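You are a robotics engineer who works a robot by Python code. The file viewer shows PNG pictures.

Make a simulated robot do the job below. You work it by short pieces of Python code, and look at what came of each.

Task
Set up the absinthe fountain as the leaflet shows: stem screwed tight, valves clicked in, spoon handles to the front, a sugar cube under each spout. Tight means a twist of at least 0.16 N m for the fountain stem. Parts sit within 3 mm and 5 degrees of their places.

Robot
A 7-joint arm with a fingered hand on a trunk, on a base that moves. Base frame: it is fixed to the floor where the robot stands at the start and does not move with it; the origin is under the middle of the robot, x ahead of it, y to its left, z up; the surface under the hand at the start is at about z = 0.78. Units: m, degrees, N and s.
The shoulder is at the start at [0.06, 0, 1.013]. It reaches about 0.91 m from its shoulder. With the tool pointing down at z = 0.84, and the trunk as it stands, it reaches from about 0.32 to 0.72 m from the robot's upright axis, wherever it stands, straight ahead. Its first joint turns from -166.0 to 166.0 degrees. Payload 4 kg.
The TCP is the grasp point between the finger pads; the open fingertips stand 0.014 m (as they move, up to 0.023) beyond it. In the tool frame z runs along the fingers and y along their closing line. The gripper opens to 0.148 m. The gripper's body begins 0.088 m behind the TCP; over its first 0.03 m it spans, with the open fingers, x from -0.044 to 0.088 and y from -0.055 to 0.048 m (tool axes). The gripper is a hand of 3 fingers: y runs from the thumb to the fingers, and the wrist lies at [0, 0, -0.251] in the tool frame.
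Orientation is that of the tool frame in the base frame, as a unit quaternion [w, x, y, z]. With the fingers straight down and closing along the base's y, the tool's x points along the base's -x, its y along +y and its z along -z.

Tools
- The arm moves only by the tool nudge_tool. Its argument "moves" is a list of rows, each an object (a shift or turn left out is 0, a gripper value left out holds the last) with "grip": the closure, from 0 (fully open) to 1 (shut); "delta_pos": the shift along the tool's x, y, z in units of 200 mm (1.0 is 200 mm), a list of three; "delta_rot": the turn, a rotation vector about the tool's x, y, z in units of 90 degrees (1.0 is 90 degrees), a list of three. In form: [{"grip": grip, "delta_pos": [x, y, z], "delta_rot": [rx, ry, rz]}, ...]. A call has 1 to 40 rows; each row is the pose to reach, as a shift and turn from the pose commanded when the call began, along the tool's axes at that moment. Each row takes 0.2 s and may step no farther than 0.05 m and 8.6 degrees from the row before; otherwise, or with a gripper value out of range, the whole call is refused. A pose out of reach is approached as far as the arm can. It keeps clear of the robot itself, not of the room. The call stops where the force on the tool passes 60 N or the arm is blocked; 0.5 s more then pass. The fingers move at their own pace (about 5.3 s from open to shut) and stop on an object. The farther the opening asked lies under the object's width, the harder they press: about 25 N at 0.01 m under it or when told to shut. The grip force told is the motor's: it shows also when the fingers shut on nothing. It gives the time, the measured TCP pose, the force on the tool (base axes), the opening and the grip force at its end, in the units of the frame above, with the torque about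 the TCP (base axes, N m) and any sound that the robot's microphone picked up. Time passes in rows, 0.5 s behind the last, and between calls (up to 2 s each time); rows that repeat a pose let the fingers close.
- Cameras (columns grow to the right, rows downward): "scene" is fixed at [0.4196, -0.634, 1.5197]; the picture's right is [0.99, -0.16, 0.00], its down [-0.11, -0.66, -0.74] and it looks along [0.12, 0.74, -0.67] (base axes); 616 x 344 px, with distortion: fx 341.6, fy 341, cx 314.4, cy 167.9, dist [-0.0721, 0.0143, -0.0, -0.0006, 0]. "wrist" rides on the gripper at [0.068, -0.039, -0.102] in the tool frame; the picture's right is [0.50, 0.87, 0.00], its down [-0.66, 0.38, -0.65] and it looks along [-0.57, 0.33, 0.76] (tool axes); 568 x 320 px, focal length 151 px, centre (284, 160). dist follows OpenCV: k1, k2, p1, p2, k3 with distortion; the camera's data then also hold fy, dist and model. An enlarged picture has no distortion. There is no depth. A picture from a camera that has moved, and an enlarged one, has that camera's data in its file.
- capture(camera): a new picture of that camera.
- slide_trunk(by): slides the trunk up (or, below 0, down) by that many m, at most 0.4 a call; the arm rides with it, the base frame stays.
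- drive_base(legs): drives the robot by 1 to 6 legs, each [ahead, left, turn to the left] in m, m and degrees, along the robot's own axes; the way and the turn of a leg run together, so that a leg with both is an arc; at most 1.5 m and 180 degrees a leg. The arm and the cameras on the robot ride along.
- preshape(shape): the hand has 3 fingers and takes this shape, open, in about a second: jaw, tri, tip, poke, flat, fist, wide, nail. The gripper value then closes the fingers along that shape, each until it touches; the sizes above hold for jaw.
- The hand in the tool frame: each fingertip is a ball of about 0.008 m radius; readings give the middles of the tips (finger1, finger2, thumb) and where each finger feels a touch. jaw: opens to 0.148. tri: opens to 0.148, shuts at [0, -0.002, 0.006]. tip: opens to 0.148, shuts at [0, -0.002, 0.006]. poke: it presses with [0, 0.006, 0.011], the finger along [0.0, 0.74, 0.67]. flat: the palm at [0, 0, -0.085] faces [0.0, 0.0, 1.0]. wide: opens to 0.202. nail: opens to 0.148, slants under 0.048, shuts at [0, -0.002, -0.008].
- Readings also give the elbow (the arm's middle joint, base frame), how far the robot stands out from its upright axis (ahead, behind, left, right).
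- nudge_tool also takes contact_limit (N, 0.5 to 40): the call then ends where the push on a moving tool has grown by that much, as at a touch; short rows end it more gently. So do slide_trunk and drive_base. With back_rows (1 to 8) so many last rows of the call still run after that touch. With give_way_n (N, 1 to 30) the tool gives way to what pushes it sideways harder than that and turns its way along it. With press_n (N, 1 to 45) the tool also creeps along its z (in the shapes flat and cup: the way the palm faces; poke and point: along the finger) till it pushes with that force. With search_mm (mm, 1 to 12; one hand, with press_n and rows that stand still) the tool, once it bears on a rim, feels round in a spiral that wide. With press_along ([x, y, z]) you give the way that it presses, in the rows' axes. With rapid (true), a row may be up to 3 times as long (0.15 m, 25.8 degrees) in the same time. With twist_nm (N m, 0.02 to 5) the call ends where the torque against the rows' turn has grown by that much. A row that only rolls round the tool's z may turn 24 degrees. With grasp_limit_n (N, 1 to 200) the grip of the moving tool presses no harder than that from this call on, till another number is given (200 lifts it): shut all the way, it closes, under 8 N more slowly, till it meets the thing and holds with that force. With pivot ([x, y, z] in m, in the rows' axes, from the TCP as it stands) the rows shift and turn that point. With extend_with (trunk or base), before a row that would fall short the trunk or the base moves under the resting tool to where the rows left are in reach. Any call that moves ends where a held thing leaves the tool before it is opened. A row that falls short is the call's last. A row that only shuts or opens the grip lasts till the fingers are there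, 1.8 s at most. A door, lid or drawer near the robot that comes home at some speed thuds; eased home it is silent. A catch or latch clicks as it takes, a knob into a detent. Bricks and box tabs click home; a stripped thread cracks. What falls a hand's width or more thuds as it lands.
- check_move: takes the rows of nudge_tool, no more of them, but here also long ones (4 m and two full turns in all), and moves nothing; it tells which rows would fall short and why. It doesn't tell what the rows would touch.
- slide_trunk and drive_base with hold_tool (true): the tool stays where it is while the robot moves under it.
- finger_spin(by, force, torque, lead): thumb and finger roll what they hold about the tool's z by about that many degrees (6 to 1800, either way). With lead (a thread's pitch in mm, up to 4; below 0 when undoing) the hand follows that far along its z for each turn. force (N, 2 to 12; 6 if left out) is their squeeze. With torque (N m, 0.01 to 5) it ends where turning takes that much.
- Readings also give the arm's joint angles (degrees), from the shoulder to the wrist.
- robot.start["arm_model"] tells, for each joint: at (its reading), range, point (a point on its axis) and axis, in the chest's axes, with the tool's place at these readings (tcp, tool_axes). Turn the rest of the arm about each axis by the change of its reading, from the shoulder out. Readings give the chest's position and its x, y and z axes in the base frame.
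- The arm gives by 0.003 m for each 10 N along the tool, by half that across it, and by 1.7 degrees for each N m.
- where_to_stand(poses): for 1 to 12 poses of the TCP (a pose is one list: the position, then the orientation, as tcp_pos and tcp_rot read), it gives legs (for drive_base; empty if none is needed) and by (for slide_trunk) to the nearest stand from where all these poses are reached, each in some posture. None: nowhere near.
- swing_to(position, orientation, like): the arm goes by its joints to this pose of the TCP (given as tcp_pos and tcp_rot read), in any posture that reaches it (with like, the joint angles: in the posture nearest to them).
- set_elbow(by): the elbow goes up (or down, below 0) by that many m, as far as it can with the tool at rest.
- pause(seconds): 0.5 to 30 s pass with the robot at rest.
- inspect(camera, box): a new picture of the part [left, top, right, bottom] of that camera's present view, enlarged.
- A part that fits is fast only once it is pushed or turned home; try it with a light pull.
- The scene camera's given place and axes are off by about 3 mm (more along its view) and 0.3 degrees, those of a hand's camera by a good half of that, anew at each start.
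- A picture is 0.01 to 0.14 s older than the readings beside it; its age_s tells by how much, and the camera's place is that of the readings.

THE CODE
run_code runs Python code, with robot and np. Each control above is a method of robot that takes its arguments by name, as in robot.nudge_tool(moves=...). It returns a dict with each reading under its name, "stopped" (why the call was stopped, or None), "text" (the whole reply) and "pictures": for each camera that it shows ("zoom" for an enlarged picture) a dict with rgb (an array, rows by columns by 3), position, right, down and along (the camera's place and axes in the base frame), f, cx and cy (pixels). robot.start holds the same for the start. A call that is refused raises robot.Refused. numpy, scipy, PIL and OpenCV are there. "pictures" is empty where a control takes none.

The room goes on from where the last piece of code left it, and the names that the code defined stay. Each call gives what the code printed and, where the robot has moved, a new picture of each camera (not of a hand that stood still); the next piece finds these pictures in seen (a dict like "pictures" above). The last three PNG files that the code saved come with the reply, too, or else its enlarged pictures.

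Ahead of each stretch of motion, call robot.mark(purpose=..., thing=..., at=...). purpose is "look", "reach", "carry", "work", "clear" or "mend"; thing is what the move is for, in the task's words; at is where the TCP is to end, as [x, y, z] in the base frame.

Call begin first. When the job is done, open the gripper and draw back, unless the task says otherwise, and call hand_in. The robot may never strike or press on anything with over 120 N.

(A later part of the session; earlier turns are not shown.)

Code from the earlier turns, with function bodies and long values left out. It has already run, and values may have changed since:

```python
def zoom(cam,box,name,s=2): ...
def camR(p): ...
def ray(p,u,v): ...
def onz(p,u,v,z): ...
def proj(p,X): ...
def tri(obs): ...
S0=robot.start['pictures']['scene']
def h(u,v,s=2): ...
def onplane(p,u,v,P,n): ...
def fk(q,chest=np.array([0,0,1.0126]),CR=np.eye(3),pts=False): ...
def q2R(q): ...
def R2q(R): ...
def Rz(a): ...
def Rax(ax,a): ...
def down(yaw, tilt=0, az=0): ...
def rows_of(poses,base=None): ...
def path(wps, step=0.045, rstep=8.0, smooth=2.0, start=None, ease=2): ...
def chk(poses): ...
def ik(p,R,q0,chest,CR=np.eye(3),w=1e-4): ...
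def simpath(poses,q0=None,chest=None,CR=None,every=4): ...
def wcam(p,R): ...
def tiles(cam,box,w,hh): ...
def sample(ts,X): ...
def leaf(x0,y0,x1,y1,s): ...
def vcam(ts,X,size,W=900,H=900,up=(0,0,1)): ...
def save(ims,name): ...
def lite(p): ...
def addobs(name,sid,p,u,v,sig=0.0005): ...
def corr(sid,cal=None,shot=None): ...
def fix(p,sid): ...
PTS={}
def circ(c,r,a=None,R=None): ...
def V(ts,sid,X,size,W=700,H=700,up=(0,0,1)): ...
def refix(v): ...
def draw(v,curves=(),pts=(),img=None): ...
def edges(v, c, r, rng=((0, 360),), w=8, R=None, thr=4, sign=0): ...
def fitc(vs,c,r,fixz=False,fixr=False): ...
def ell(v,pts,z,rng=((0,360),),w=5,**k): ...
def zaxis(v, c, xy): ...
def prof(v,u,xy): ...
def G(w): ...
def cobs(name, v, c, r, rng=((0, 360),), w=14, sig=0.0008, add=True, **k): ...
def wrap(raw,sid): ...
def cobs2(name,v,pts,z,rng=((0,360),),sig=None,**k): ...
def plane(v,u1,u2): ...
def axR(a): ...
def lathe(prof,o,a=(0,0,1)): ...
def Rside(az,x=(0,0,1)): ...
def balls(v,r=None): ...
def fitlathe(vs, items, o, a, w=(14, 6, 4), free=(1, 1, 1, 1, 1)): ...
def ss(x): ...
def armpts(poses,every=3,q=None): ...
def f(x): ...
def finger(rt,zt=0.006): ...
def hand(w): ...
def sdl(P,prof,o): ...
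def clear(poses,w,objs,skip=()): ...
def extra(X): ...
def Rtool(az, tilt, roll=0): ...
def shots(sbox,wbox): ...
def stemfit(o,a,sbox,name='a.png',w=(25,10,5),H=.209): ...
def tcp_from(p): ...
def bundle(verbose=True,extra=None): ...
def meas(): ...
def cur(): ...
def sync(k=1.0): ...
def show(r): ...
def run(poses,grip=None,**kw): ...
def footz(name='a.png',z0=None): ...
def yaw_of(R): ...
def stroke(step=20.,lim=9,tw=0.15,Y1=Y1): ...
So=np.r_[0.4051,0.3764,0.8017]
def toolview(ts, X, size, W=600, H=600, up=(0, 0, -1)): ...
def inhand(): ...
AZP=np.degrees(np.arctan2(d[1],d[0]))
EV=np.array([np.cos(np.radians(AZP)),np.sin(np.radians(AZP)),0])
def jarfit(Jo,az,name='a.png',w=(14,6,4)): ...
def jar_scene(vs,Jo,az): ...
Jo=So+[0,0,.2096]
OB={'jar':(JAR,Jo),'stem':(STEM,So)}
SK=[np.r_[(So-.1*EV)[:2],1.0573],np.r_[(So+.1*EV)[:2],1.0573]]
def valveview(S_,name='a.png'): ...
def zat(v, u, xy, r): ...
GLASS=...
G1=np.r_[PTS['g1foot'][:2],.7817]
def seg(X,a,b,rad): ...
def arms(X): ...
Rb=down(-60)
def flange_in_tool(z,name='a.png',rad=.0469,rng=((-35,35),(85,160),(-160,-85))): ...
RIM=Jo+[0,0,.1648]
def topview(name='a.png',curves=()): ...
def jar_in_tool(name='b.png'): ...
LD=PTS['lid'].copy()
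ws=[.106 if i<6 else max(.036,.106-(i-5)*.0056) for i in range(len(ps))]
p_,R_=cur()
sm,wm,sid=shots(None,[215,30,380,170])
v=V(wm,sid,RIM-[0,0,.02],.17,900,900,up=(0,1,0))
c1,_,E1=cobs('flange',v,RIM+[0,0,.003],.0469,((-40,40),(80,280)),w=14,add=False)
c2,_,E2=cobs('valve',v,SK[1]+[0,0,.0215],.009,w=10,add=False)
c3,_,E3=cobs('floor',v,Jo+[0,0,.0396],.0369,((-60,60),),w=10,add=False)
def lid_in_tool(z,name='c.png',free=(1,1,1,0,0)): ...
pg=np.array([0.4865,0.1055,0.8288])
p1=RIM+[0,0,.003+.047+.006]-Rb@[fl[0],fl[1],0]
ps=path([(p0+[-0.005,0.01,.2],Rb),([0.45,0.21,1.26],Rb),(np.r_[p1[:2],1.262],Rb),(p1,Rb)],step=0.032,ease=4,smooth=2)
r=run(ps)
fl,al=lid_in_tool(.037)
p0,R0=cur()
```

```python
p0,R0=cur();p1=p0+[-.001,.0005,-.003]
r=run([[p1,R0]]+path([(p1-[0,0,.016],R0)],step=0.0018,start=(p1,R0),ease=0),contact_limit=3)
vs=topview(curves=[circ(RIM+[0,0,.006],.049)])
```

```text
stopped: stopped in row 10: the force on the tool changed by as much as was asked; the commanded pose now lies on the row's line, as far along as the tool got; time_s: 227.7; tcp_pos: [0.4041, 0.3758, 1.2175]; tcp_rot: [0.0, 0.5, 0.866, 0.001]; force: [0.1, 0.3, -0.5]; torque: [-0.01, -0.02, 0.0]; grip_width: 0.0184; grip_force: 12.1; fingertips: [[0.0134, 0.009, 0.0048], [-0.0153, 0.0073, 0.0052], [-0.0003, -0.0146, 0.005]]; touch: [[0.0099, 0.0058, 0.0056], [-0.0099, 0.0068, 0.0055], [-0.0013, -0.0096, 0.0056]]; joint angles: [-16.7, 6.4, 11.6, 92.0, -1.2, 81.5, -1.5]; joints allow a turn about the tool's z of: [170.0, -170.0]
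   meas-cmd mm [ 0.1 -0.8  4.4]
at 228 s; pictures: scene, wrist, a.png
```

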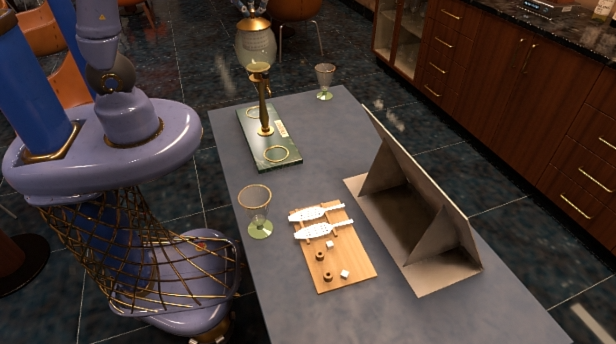

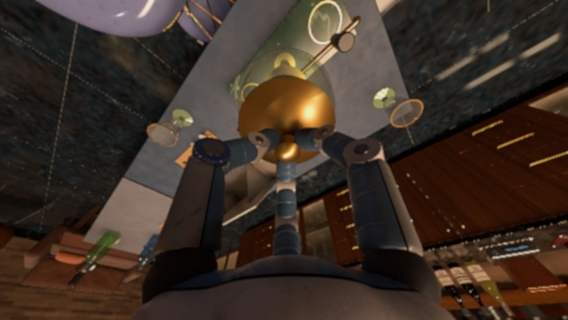

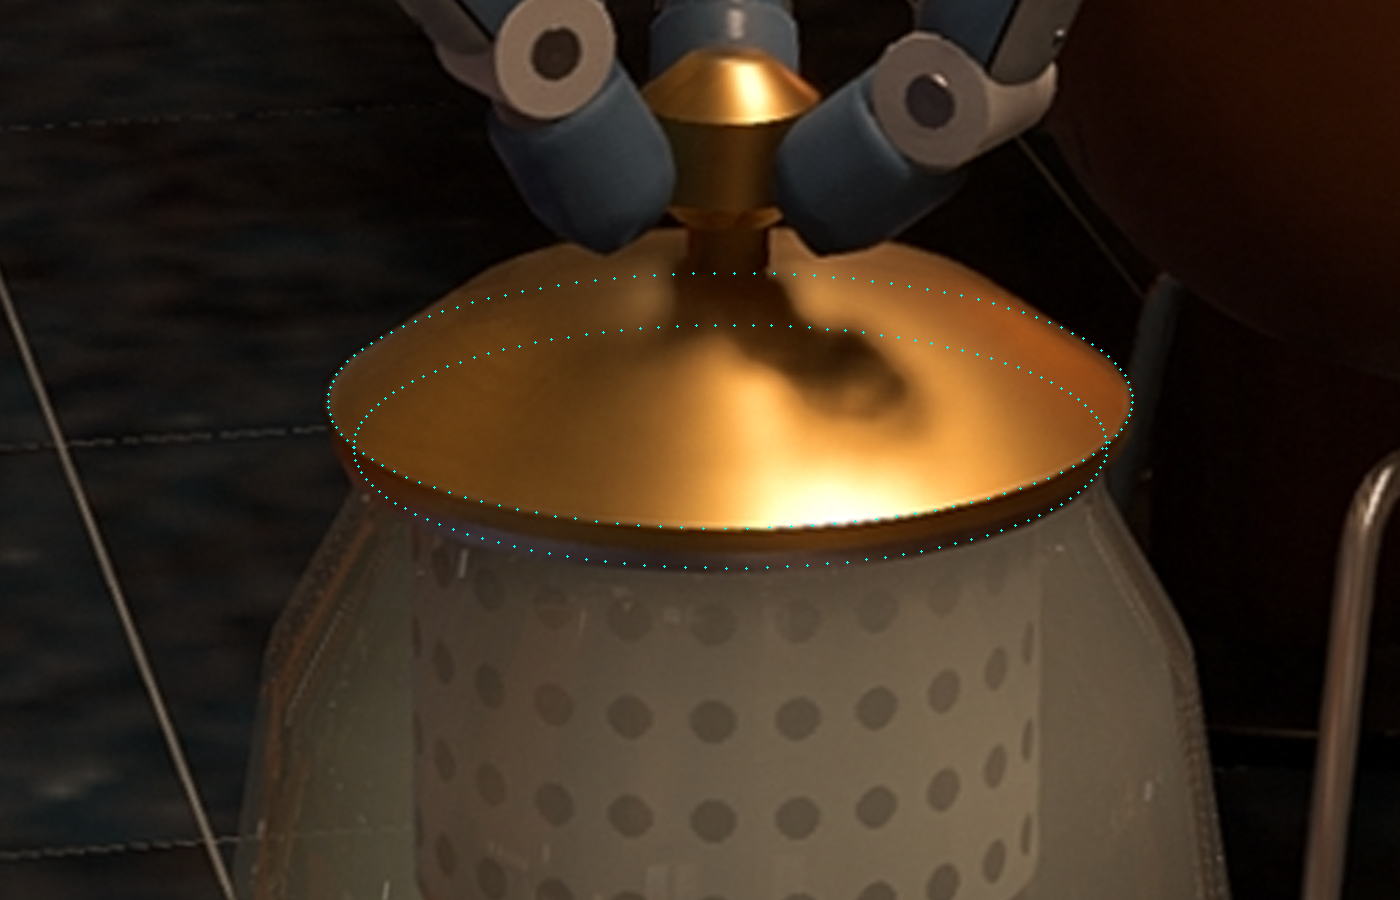

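```python
LID=[(0,.049),(.003,.049),(.018,.02),(.02,.006),(.03,.006),(.03,.011),(.04,.011),(.047,.004)];OB['lid']=(LID,RIM+[0,0,.003])
RC=[np.r_[PTS['ringN'][:2],So[2]],np.r_[PTS['ringF'][:2],So[2]]];print(RC,So-.135*EV,So+.135*EV)
TH=35
def gpose(Go,A):
    R=Rtool(A,TH,-90);f=np.array([np.cos(np.radians(A)),np.sin(np.radians(A)),0])
    return Go+[0,0,.118-.0221*np.sin(np.radians(TH))]+f*.0012-R[:,2]*.006,R
pg,Rg=gpose(G1,AZP-8);pp,Rp=gpose(RC[0],AZP)
FO={k:OB[k] for k in('jar','stem','valveN','valveF','arms','lid')}
print('place');clear([[pp+[0,0,.008],Rp]],.073,FO);print('open');clear([[pp-Rp[:,2]*t,Rp] for t in np.arange(0,.1,.01)],.105,FO)
print('approach');clear([[pg-Rg[:,2]*t,Rg] for t in np.arange(0,.1,.01)],.112,{'g1':OB['g1']})
print('grip');clear([[pg,Rg]],.073,{'g1':OB['g1']},skip=('tip',));clear([[pg,Rg]],.073,{'g1':OB['g1']},skip=('dis',))
p0,R0=cur()
ps=path([(p0+[0,0,.04],R0),([0.41,0.2,1.24],down(-45,8,100)),(pg-Rg[:,2]*.14+[0,.02,.03],Rg),(pg-Rg[:,2]*.06,Rg),(pg,Rg)],step=0.036,smooth=1.8,ease=3)
clear(ps,[min(.112,.032+i*.0056) for i in range(len(ps))],OB);q=armpts(ps,4);armpts(path([(pp,Rp)],start=(pg,Rg)),4,q)
```

```text
[array([0.4323, 0.2442, 0.8017]), array([0.378 , 0.5087, 0.8017])] [0.4323 0.2442 0.8017] [0.3779 0.5086 0.8017]
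place
  clearance valveN (0.0525, 0, 'palm')
  clearance arms (0.0113, 0, 'palm')
open
  clearance valveN (0.0571, 1, 'palm')
  clearance arms (0.0115, 0, 'palm')
approach
  clearance g1 (0.0111, 1, 'tip0')
grip
  clearance g1 (-0.0023, 0, 'dist1')
  clearance g1 (-0.0035, 0, 'tip2')
  clearance jar (0.0365, 0, 'tip2')
  clearance g1 (0.0113, 22, 'tip1')
  clearance lid (0.0045, 0, 'tip0')
0 [0.404 0.376 1.226] [-17.   7.  12.  90.  -1.  83.  -2.] elbow [0.12 0.22 1.48] wrist [0.404 0.375 1.477] 0.0
4 [0.407 0.292 1.249] [ -8.   1.   5.  92.   4.  86. -24.] elbow [0.09 0.2  1.48] wrist [0.409 0.275 1.499] 0.0
8 [0.405 0.159 1.213] [  5.   1.  -8. 100.  11.  82. -66.] elbow [0.09 0.18 1.48] wrist [0.405 0.11  1.459] 0.0001
12 [0.389 0.042 1.135] [  22.   12.  -16.  103.   22.   79. -115.] elbow [0.14 0.14 1.47] wrist [ 0.384 -0.052  1.367] 0.0001
16 [ 0.373 -0.075  1.056] [  41.   36.  -15.   86.   26.   89. -151.] elbow [0.21 0.04 1.4 ] wrist [ 0.378 -0.209  1.268] 0.0001
20 [ 0.366 -0.074  0.936] [  43.   48.  -12.   88.   27.   77. -162.] elbow [ 0.24 -0.    1.35] wrist [ 0.375 -0.218  1.141] 0.0
23 [ 0.364 -0.045  0.892] [  42.   50.  -11.   94.   30.   70. -163.] elbow [ 0.25 -0.    1.34] wrist [ 0.373 -0.188  1.097] 0.0
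0 [ 0.368 -0.031  0.893] [  41.   49.  -10.   96.   30.   68. -163.] elbow [0.26 0.01 1.34] wrist [ 0.378 -0.174  1.098] 0.0
4 [0.403 0.119 0.903] [  27.   41.   -4.  111.   35.   57. -156.] elbow [0.27 0.08 1.38] wrist [ 0.424 -0.023  1.109] 0.0
8 [0.433 0.242 0.912] [  15.   39.    3.  113.   40.   51. -146.] elbow [0.28 0.13 1.39] wrist [0.462 0.101 1.117] 0.0
at 228 s; pictures: none, as the robot has not moved
```

```python
pg,Rg=gpose(G1,72)
p0,R0=cur()
ps=path([(p0+[0,0,.04],R0),([0.41,0.2,1.24],down(-50,8,72)),(pg-Rg[:,2]*.13+[0,.02,.03],Rg),(pg-Rg[:,2]*.06,Rg)],step=0.036,smooth=1.8,ease=2)
ps+=path([(pg,Rg)],step=0.016,start=ps[-1][:2],ease=1)
clear(ps,[min(.112,.032+i*.0056) for i in range(len(ps))],OB)
robot.mark(purpose='clear',thing='lid',at=(p0+[0,0,.04]).tolist())
ps[0][2]=G(.11)
r=run([[p0,R0,G(.034)]]+ps[:3])
vs=topview('b.png',curves=[circ(RIM+[0,0,.006],.049)])
robot.mark(purpose='reach',thing='glass',at=pg.tolist())
r=run(ps[3:])
def glassfit(Go,a=(0,0,1),name='a.png',w=(16,8,4),rs=((-170,170),)):
    u=proj(S0,Go+[0,0,.06])[0].astype(int);sm,wm,sid=shots([u[0]-50,u[1]-45,u[0]+50,u[1]+45],[150,0,400,215])
    vs=V(sm,'S',Go+[0,0,.06],.2,700,900);p0,R0=cur();vw=toolview(wm,R0.T@(Go+[0,0,.09]-p0),.17,1100,900)
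    oT,aT,E=fitlathe([vw],[(0,.002,.0339,((-150,150),)),(0,.13,.0405,((0,360),))],R0.T@(Go-p0),R0.T@np.array(a,float),w=w)
    Rm=meas()[1];o,a=p0+Rm@oT,Rm@aT;print('glass',o,a,'tilt',np.degrees(np.arccos(a[2])).round(2))
    save([draw(vs,lathe([GLASS[1],GLASS[-1]],o,a)),draw(vw,lathe([GLASS[1],GLASS[-1]],oT,aT),E[0])],name);return oT,aT,vs,wm
oT0,aT0,vs,wm=glassfit(G1)
```

```text
clearance jar (0.0395, 0, 'tip2')
  clearance g1 (0.0116, 24, 'tip1')
  clearance lid (0.0052, 0, 'tip0')
stopped: None; time_s: 229.8; tcp_pos: [0.4068, 0.3458, 1.257]; tcp_rot: [-0.003, 0.486, 0.874, 0.012]; force: [0.4, 0.1, -0.3]; torque: [-0.04, 0.0, -0.03]; grip_width: 0.1044; grip_force: 0.1; fingertips: [[0.0528, 0.0312, 0.0063], [-0.0533, 0.0306, 0.0065], [0.0003, -0.0628, 0.0065]]; joint angles: [-13.4, 4.0, 9.6, 88.2, 0.5, 87.0, -8.9]; joints allow a turn about the tool's z of: [180.0, -160.0]
   meas-cmd mm [1.7 1.1 2.6]
stopped: None; time_s: 234.8; tcp_pos: [0.3627, -0.044, 0.8905]; tcp_rot: [0.046, 0.15, 0.942, 0.297]; force: [0.0, 0.5, -0.3]; torque: [0.01, -0.01, -0.01]; grip_width: 0.1073; grip_force: 0.1; fingertips: [[0.0541, 0.032, 0.0055], [-0.0537, 0.0322, 0.0062], [-0.0001, -0.0635, 0.0057]]; joint angles: [40.5, 47.4, -17.9, 104.0, 45.5, 64.3, -160.3]; joints allow a turn about the tool's z of: [350.0, -100.0]
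   meas-cmd mm [-0.7  0.5 -1.4]
fit [-0.0016 -0.0608  0.0926] [ 0.004   0.5748 -0.8183] med px 0.45 [73, 90]
glass [ 0.3656 -0.0417  0.7809] [-0.0009  0.0023  1.    ] tilt 0.14
at 235 s; pictures: scene, wrist, b.png, a.png
```

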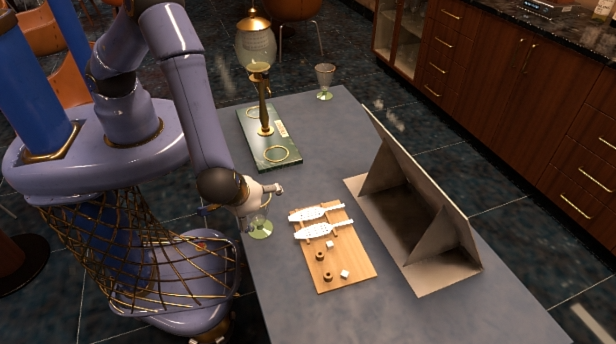

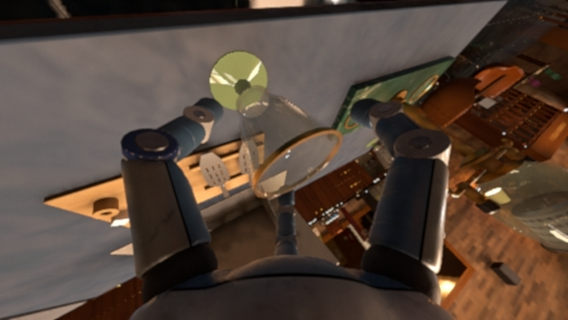

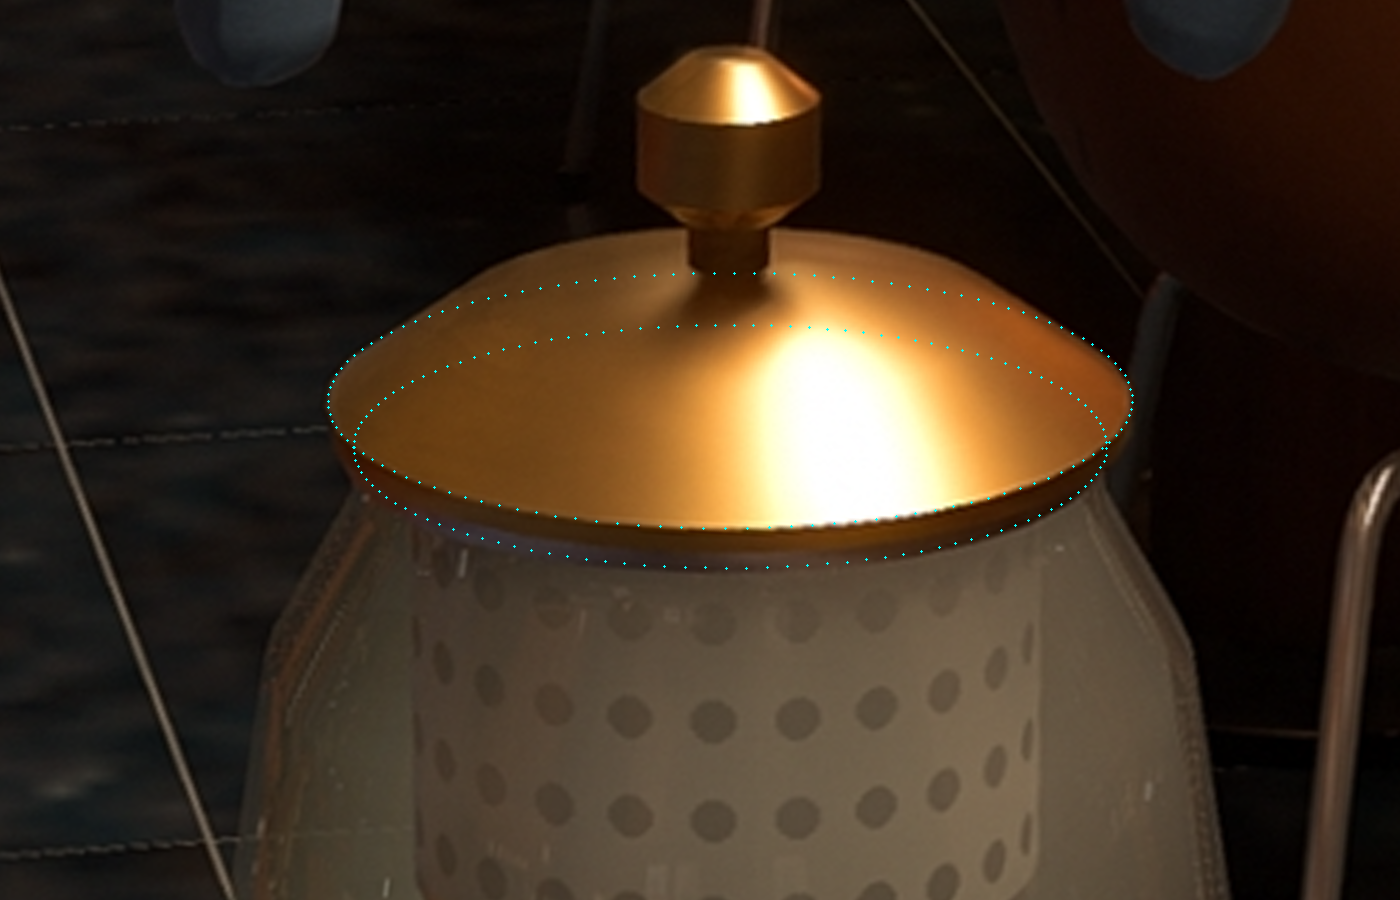

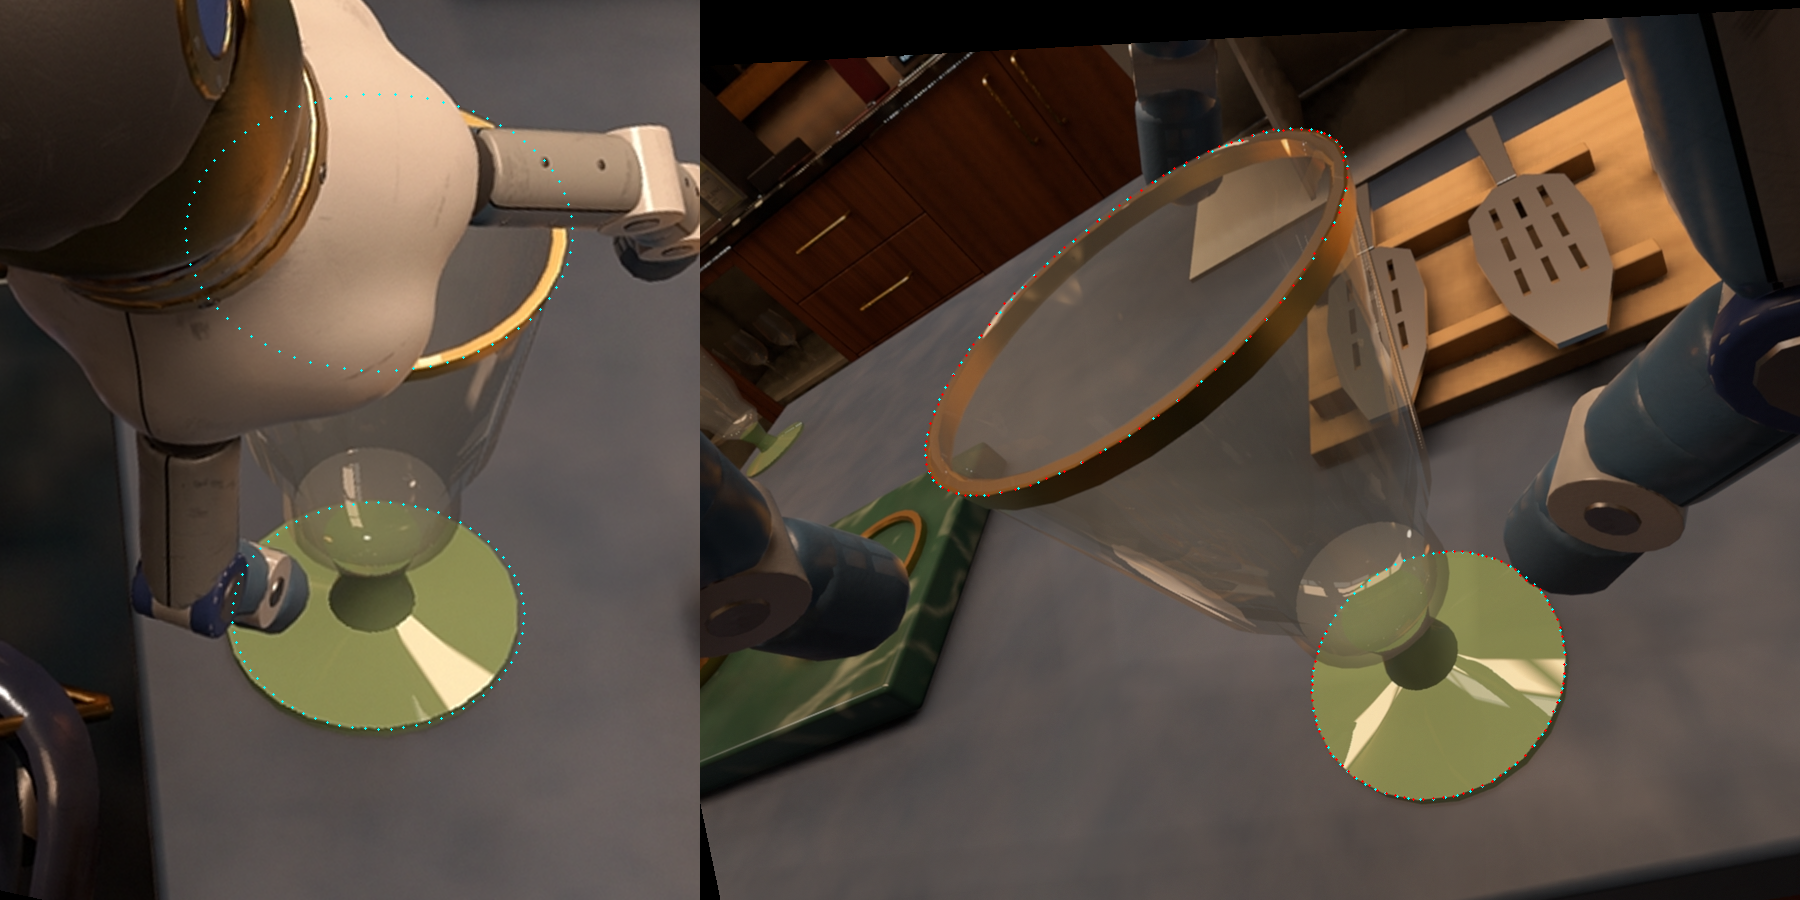

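```python
p0,R0=cur();pg=p0+R0@[oT0[0]*.85,0,0]
r=run([[pg,R0,None],[pg,R0,1.0],[pg,R0,1.0],[pg,R0,1.0]],grasp_limit_n=8)
oT,aT,vs,wm=glassfit(G1,w=(30,14,6,4))
```

```text
stopped: None; time_s: 237.4; tcp_pos: [0.3625, -0.0454, 0.8901]; tcp_rot: [0.045, 0.151, 0.942, 0.296]; force: [-0.3, -0.3, 0.4]; mean force: [-0.31, -0.13, -0.25]; torque: [-0.06, 0.01, -0.04]; grip_width: 0.0723; grip_force: 8.1; fingertips: [[0.0376, 0.021, 0.006], [-0.039, 0.0221, 0.006], [0.0001, -0.0439, 0.0053]]; touch: [[0.0335, 0.0207, 0.0043], [-0.0341, 0.0213, 0.0036], [0.0001, -0.0389, 0.0078]]; joint angles: [40.4, 47.4, -17.9, 103.9, 45.6, 64.2, -160.2]; joints allow a turn about the tool's z of: [350.0, -100.0]
   meas-cmd mm [-2.1 -0.6 -1.5]
fit [-0.0004 -0.0602  0.0914] [ 0.0016  0.5675 -0.8234] med px 0.43 [74, 90]
glass [ 0.3649 -0.0422  0.7818] [ 0.0014 -0.0054  1.    ] tilt 0.32
at 237 s; pictures: scene, wrist, a.png
```

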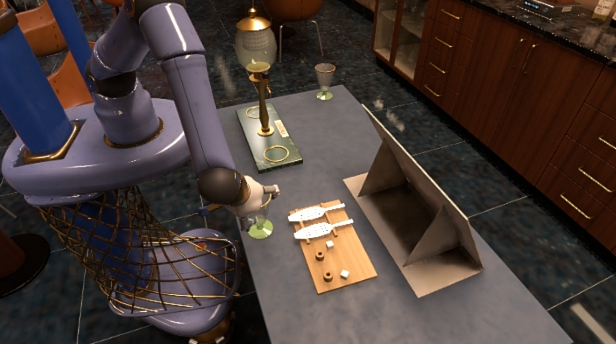

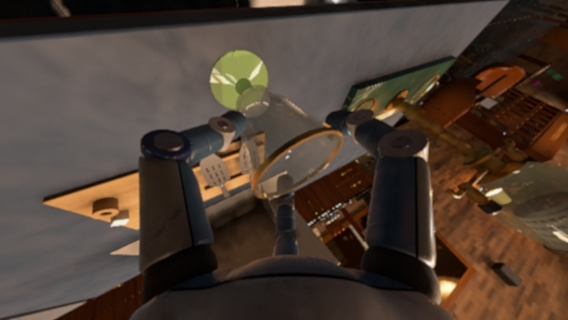

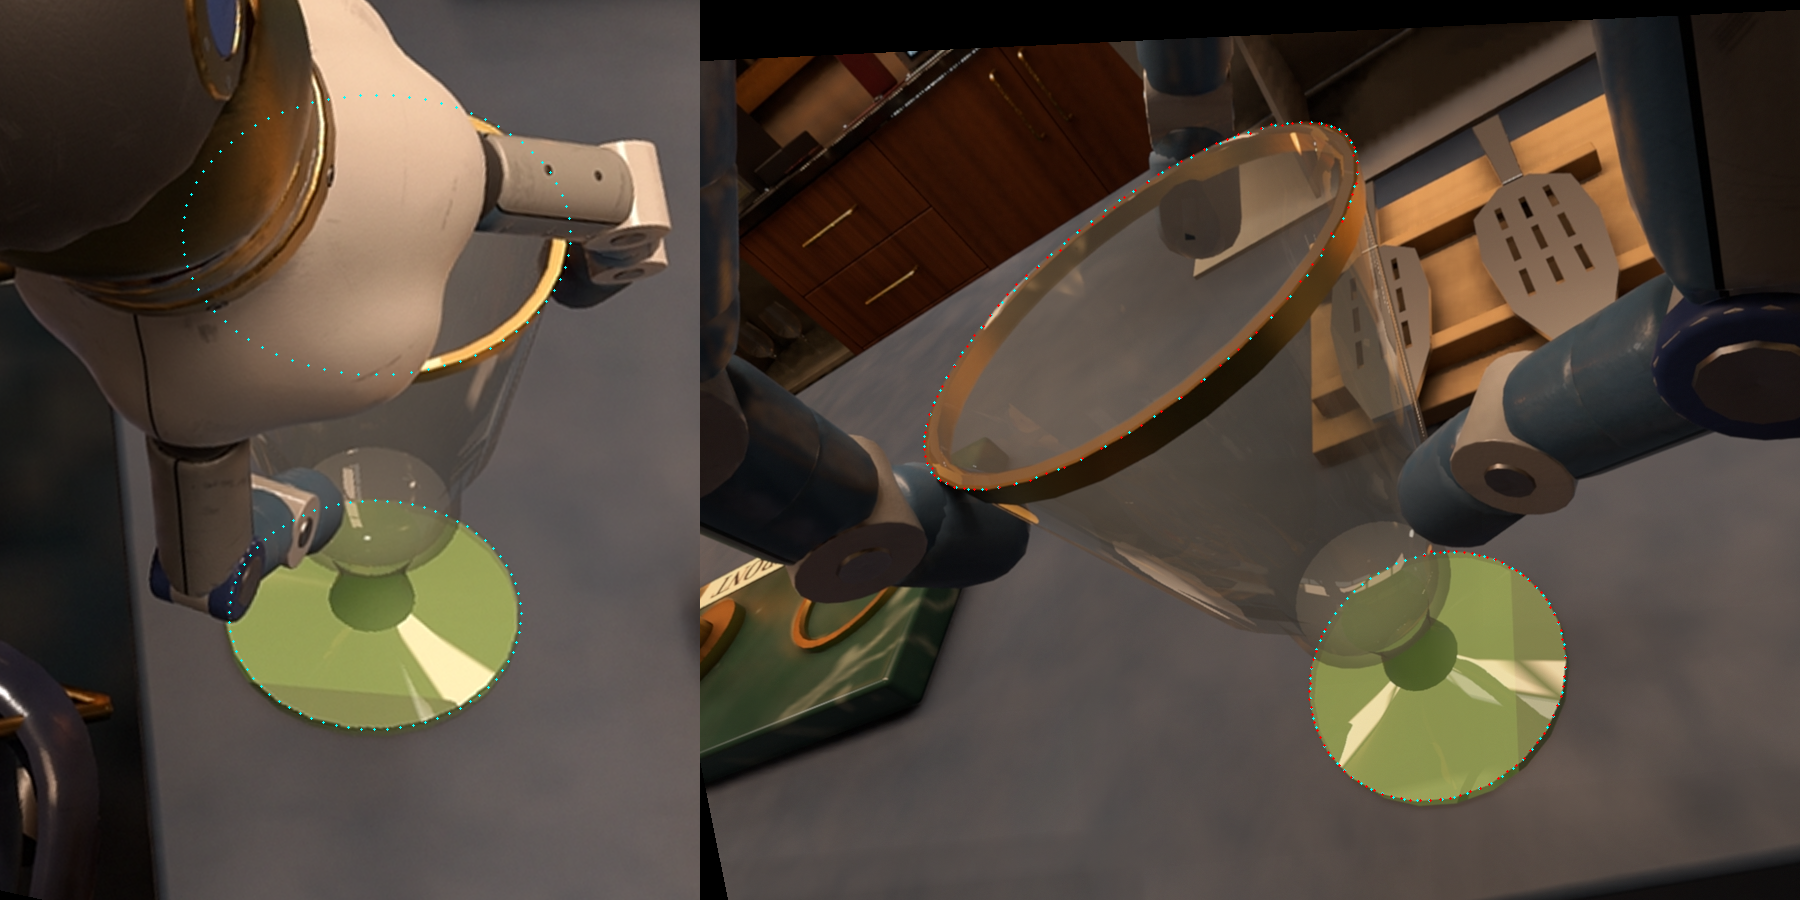

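```python
pp,Rp=gpose(RC[0],88)
robot.mark(purpose='carry',thing='glass',at=pp.tolist())
p0,R0=cur();r=run(path([(p0+[0,0,.031],R0)],step=0.009))
p0,R0=cur();oT,aT,vs,wm=glassfit(p0+R0@oT,R0@aT,w=(30,14,6,4))
```

```text
stopped: None; time_s: 238.9; tcp_pos: [0.3644, -0.0452, 0.9227]; tcp_rot: [0.045, 0.151, 0.942, 0.296]; force: [0.2, 0.6, -1.7]; torque: [0.03, 0.0, 0.0]; grip_width: 0.0711; grip_force: 8.4; fingertips: [[0.0369, 0.0203, 0.0062], [-0.039, 0.0221, 0.006], [-0.0004, -0.043, 0.0053]]; touch: [[0.0318, 0.0204, 0.0045], [-0.0347, 0.0209, 0.0047], [-0.0022, -0.037, 0.007]]; joint angles: [39.9, 43.2, -18.7, 104.4, 43.4, 66.9, -157.5]; joints allow a turn about the tool's z of: [350.0, -100.0]
   meas-cmd mm [ 0.4 -0.3  0.5]
fit [-0.0022 -0.053   0.0984] [ 0.001   0.5019 -0.8649] med px 0.59 [75, 85]
glass [ 0.3697 -0.0335  0.8113] [-0.0222 -0.0793  0.9966] tilt 4.72
at 239 s; pictures: scene, wrist, a.png
```

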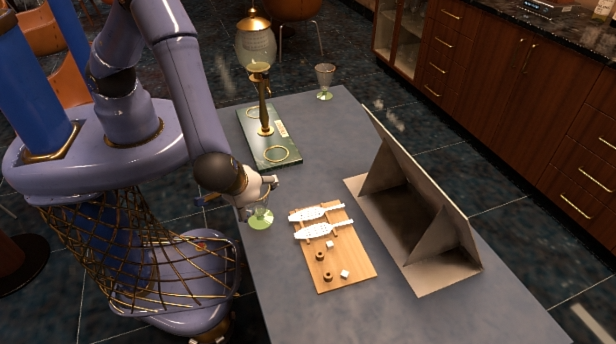

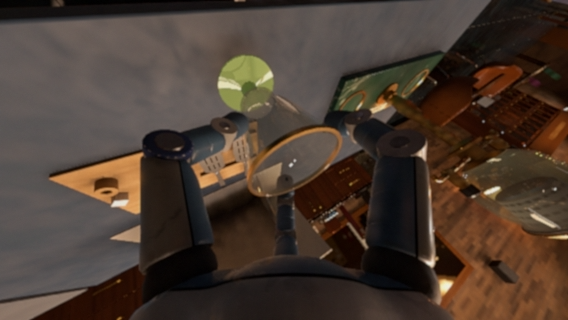

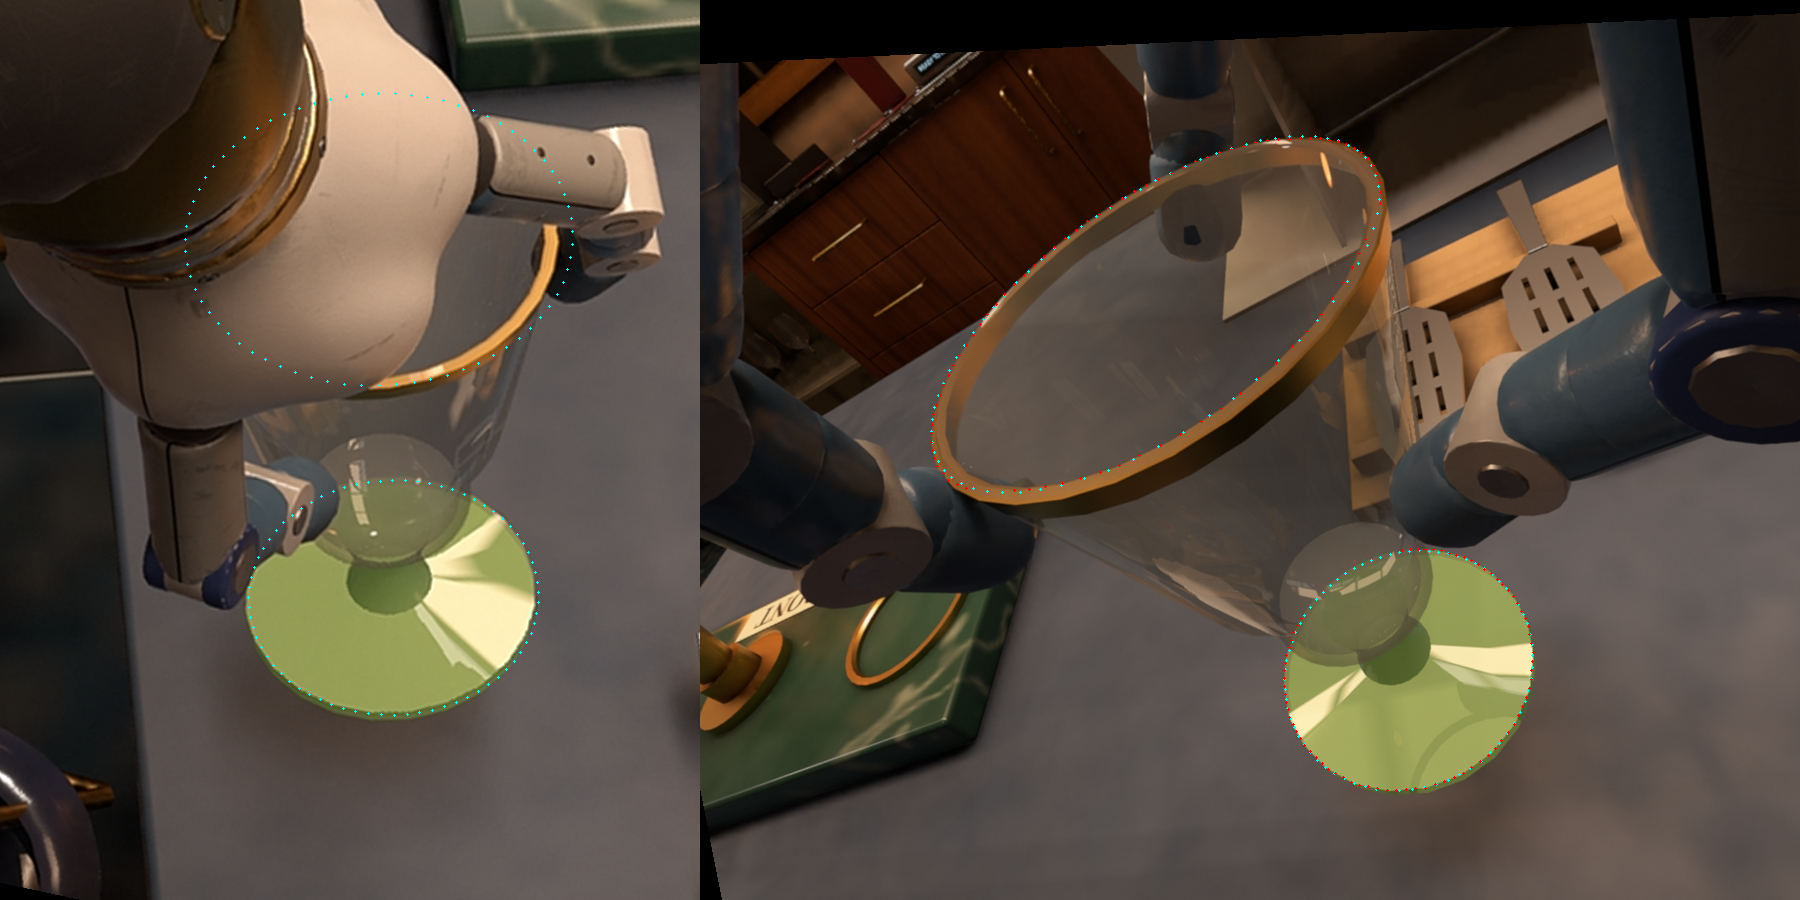

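```python
p0,R0=cur();oT,aT,vs,wm=glassfit(p0+R0@oT,R0@aT,w=(14,6,4,3))
```

```text
fit [-0.0022 -0.053   0.0984] [ 0.0001  0.5014 -0.8652] med px 0.57 [73, 80]
glass [ 0.3697 -0.0335  0.8113] [-0.0215 -0.0802  0.9965] tilt 4.76
at 239 s; pictures: a.png
```

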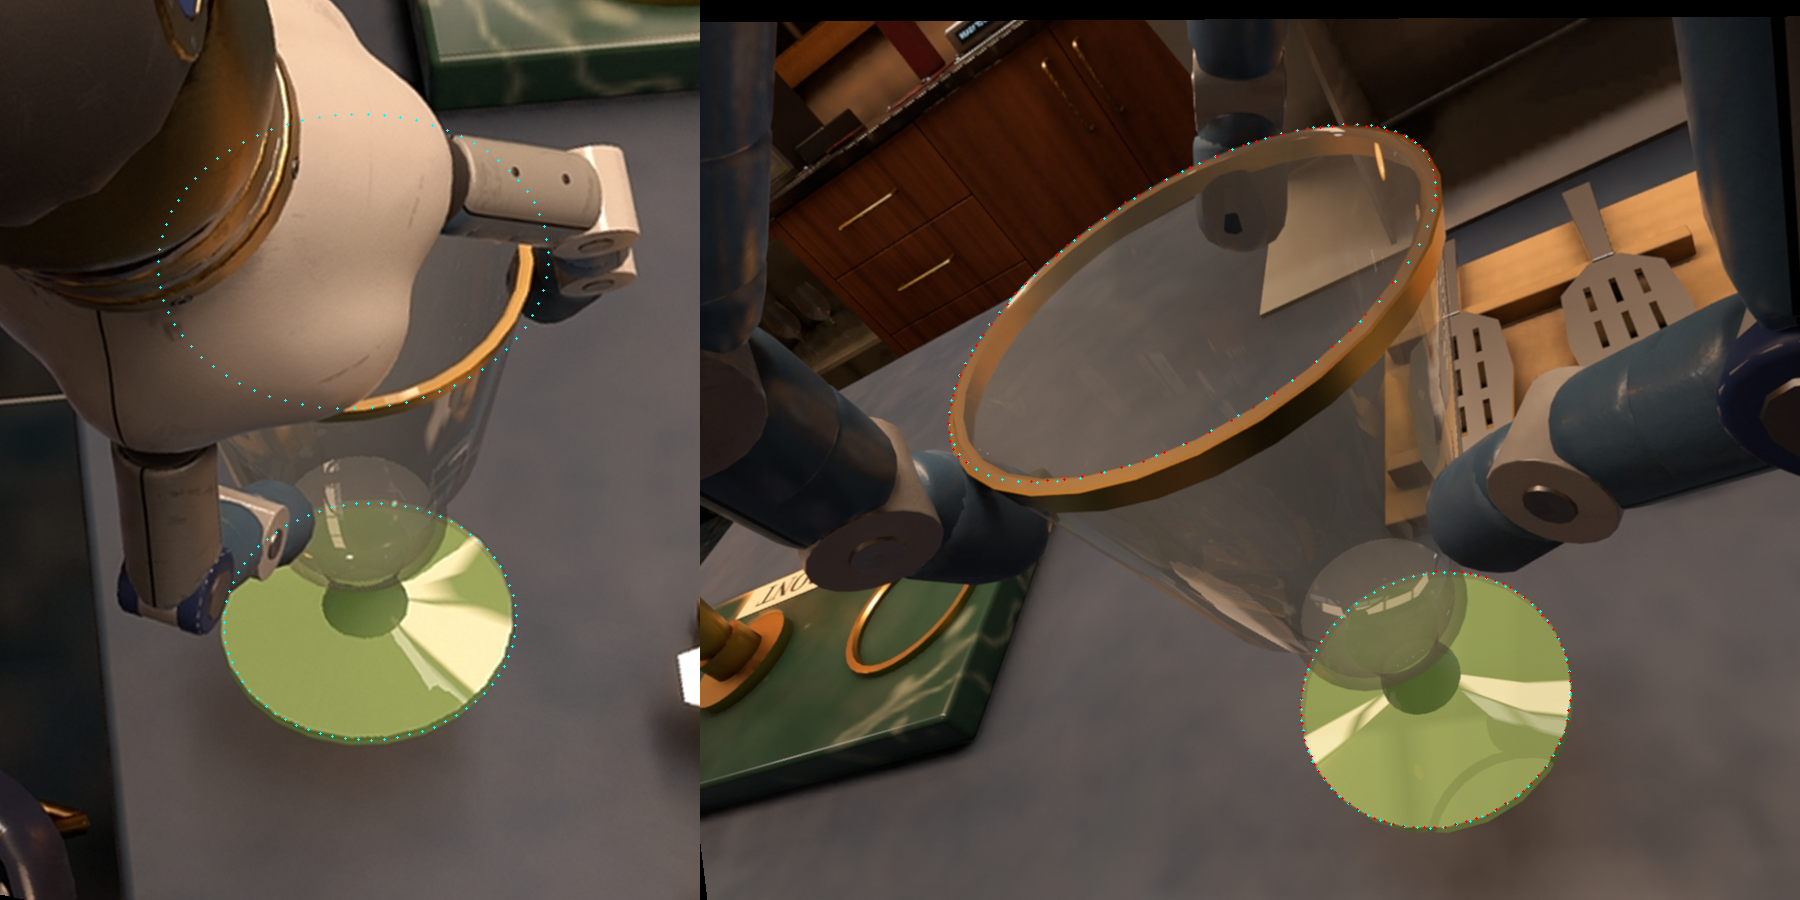

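```python
GI=[(0,.002,.0339,((-150,150),)),(0,.13,.0405,((95,265),)),(0,.13,.0372,((-60,60),)),(0,.125,.040,((-60,60),))]
def glassfit(Go,a=(0,0,1),name='a.png',w=(16,8,4),extra_c=()):
    u=proj(S0,Go+[0,0,.06])[0].astype(int);sm,wm,sid=shots([u[0]-50,u[1]-45,u[0]+50,u[1]+45],[150,0,400,215])
    vs=V(sm,'S',Go+[0,0,.06],.2,700,900);p0,R0=cur();vw=toolview(wm,R0.T@(Go+[0,0,.09]-p0),.17,1100,900)
    oT,aT,E=fitlathe([vw],GI[:2],R0.T@(Go-p0),R0.T@np.array(a,float),w=w)
    oT,aT,E=fitlathe([vw],GI[:3],oT,aT,w=(6,4))
    Rm=meas()[1];o,a=p0+Rm@oT,Rm@aT;print('glass',o,a,'tilt',np.degrees(np.arccos(a[2])).round(2))
    save([draw(vs,lathe([GLASS[1],GLASS[-1]],o,a)),draw(vw,lathe([GLASS[1],GLASS[-1]],oT,aT)+[(c-p0)@Rm for c in extra_c],E[0])],name);return oT,aT,vs,wm
oT,aT,vs,wm=glassfit(p0+R0@oT,R0@(aT+[.015,0,0]),w=(14,6,4))
def gplace(Go,A,th,oT):
    R=Rtool(A,th,-90);return Go-R@oT,R
for th in(30,32,33,35):
    pp,Rp=gplace(RC[0]+[0,0,.008],88,th,oT);print(th);clear([[pp,Rp]],.072,FO)
```

```text
fit [-0.0024 -0.0528  0.0984] [ 0.0178  0.4843 -0.8747] med px 0.27 [75, 43]
fit [-0.0024 -0.0528  0.0984] [ 0.0151  0.4883 -0.8726] med px 0.33 [75, 43, 31]
glass [ 0.3699 -0.0334  0.8114] [-0.0405 -0.0897  0.9951] tilt 5.65
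30
  clearance valveN (0.0431, 0, 'palm')
  clearance arms (0.0032, 0, 'palm')
32
  clearance valveN (0.0498, 0, 'palm')
  clearance arms (0.0106, 0, 'palm')
33
  clearance valveN (0.0532, 0, 'palm')
  clearance arms (0.0143, 0, 'palm')
35
  clearance arms (0.0217, 0, 'palm')
at 239 s; pictures: a.png
```

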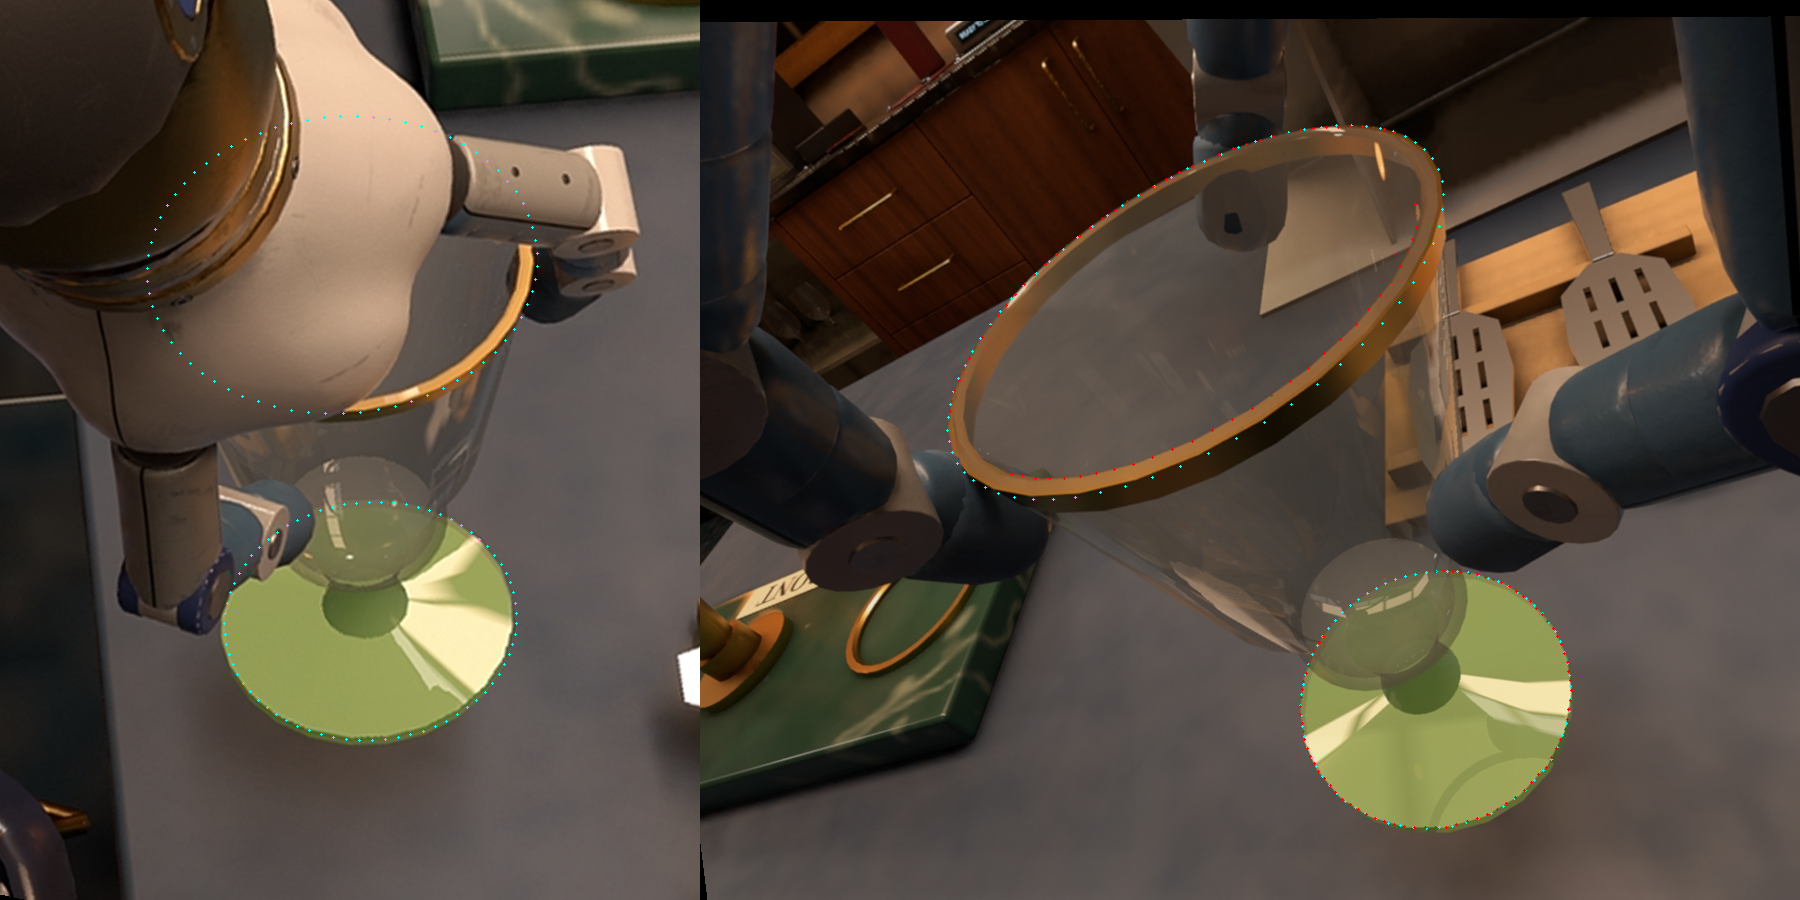

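```python
pp,Rp=gplace(RC[0]+[0,0,.013]-np.array([0.012,0.075,0]),86,33,oT)
r=run(path([(pp,Rp)],step=0.025,ease=3))
p0,R0=cur();oT,aT,vs,wm=glassfit(p0+R0@oT,R0@aT,w=(24,10,4),extra_c=[circ(PTS['ringN'],.041)])
```

```text
stopped: None; time_s: 241.8; tcp_pos: [0.4172, 0.1618, 0.9273]; tcp_rot: [0.011, 0.034, 0.958, 0.284]; force: [0.0, -0.1, -2.7]; torque: [-0.01, 0.01, -0.01]; grip_width: 0.0704; grip_force: 7.9; fingertips: [[0.0363, 0.0207, 0.0058], [-0.0403, 0.0226, 0.006], [0.0004, -0.042, 0.0069]]; touch: [[0.0303, 0.0211, 0.0045], [-0.0348, 0.0216, 0.0044], [-0.0018, -0.0357, 0.0064]]; joint angles: [17.6, 33.9, -9.0, 119.5, 47.6, 51.9, -149.9]; joints allow a turn about the tool's z of: [340.0, -120.0]
   meas-cmd mm [-0.1  1.6  1.3]
fit [-0.0024 -0.0507  0.0991] [ 0.013   0.4738 -0.8806] med px 0.28 [75, 43]
fit [-0.0024 -0.0508  0.0991] [ 0.01    0.4767 -0.879 ] med px 0.43 [75, 43, 30]
glass [0.4206 0.1718 0.8156] [-0.0174 -0.0784  0.9968] tilt 4.61
at 242 s; pictures: scene, wrist, a.png
```

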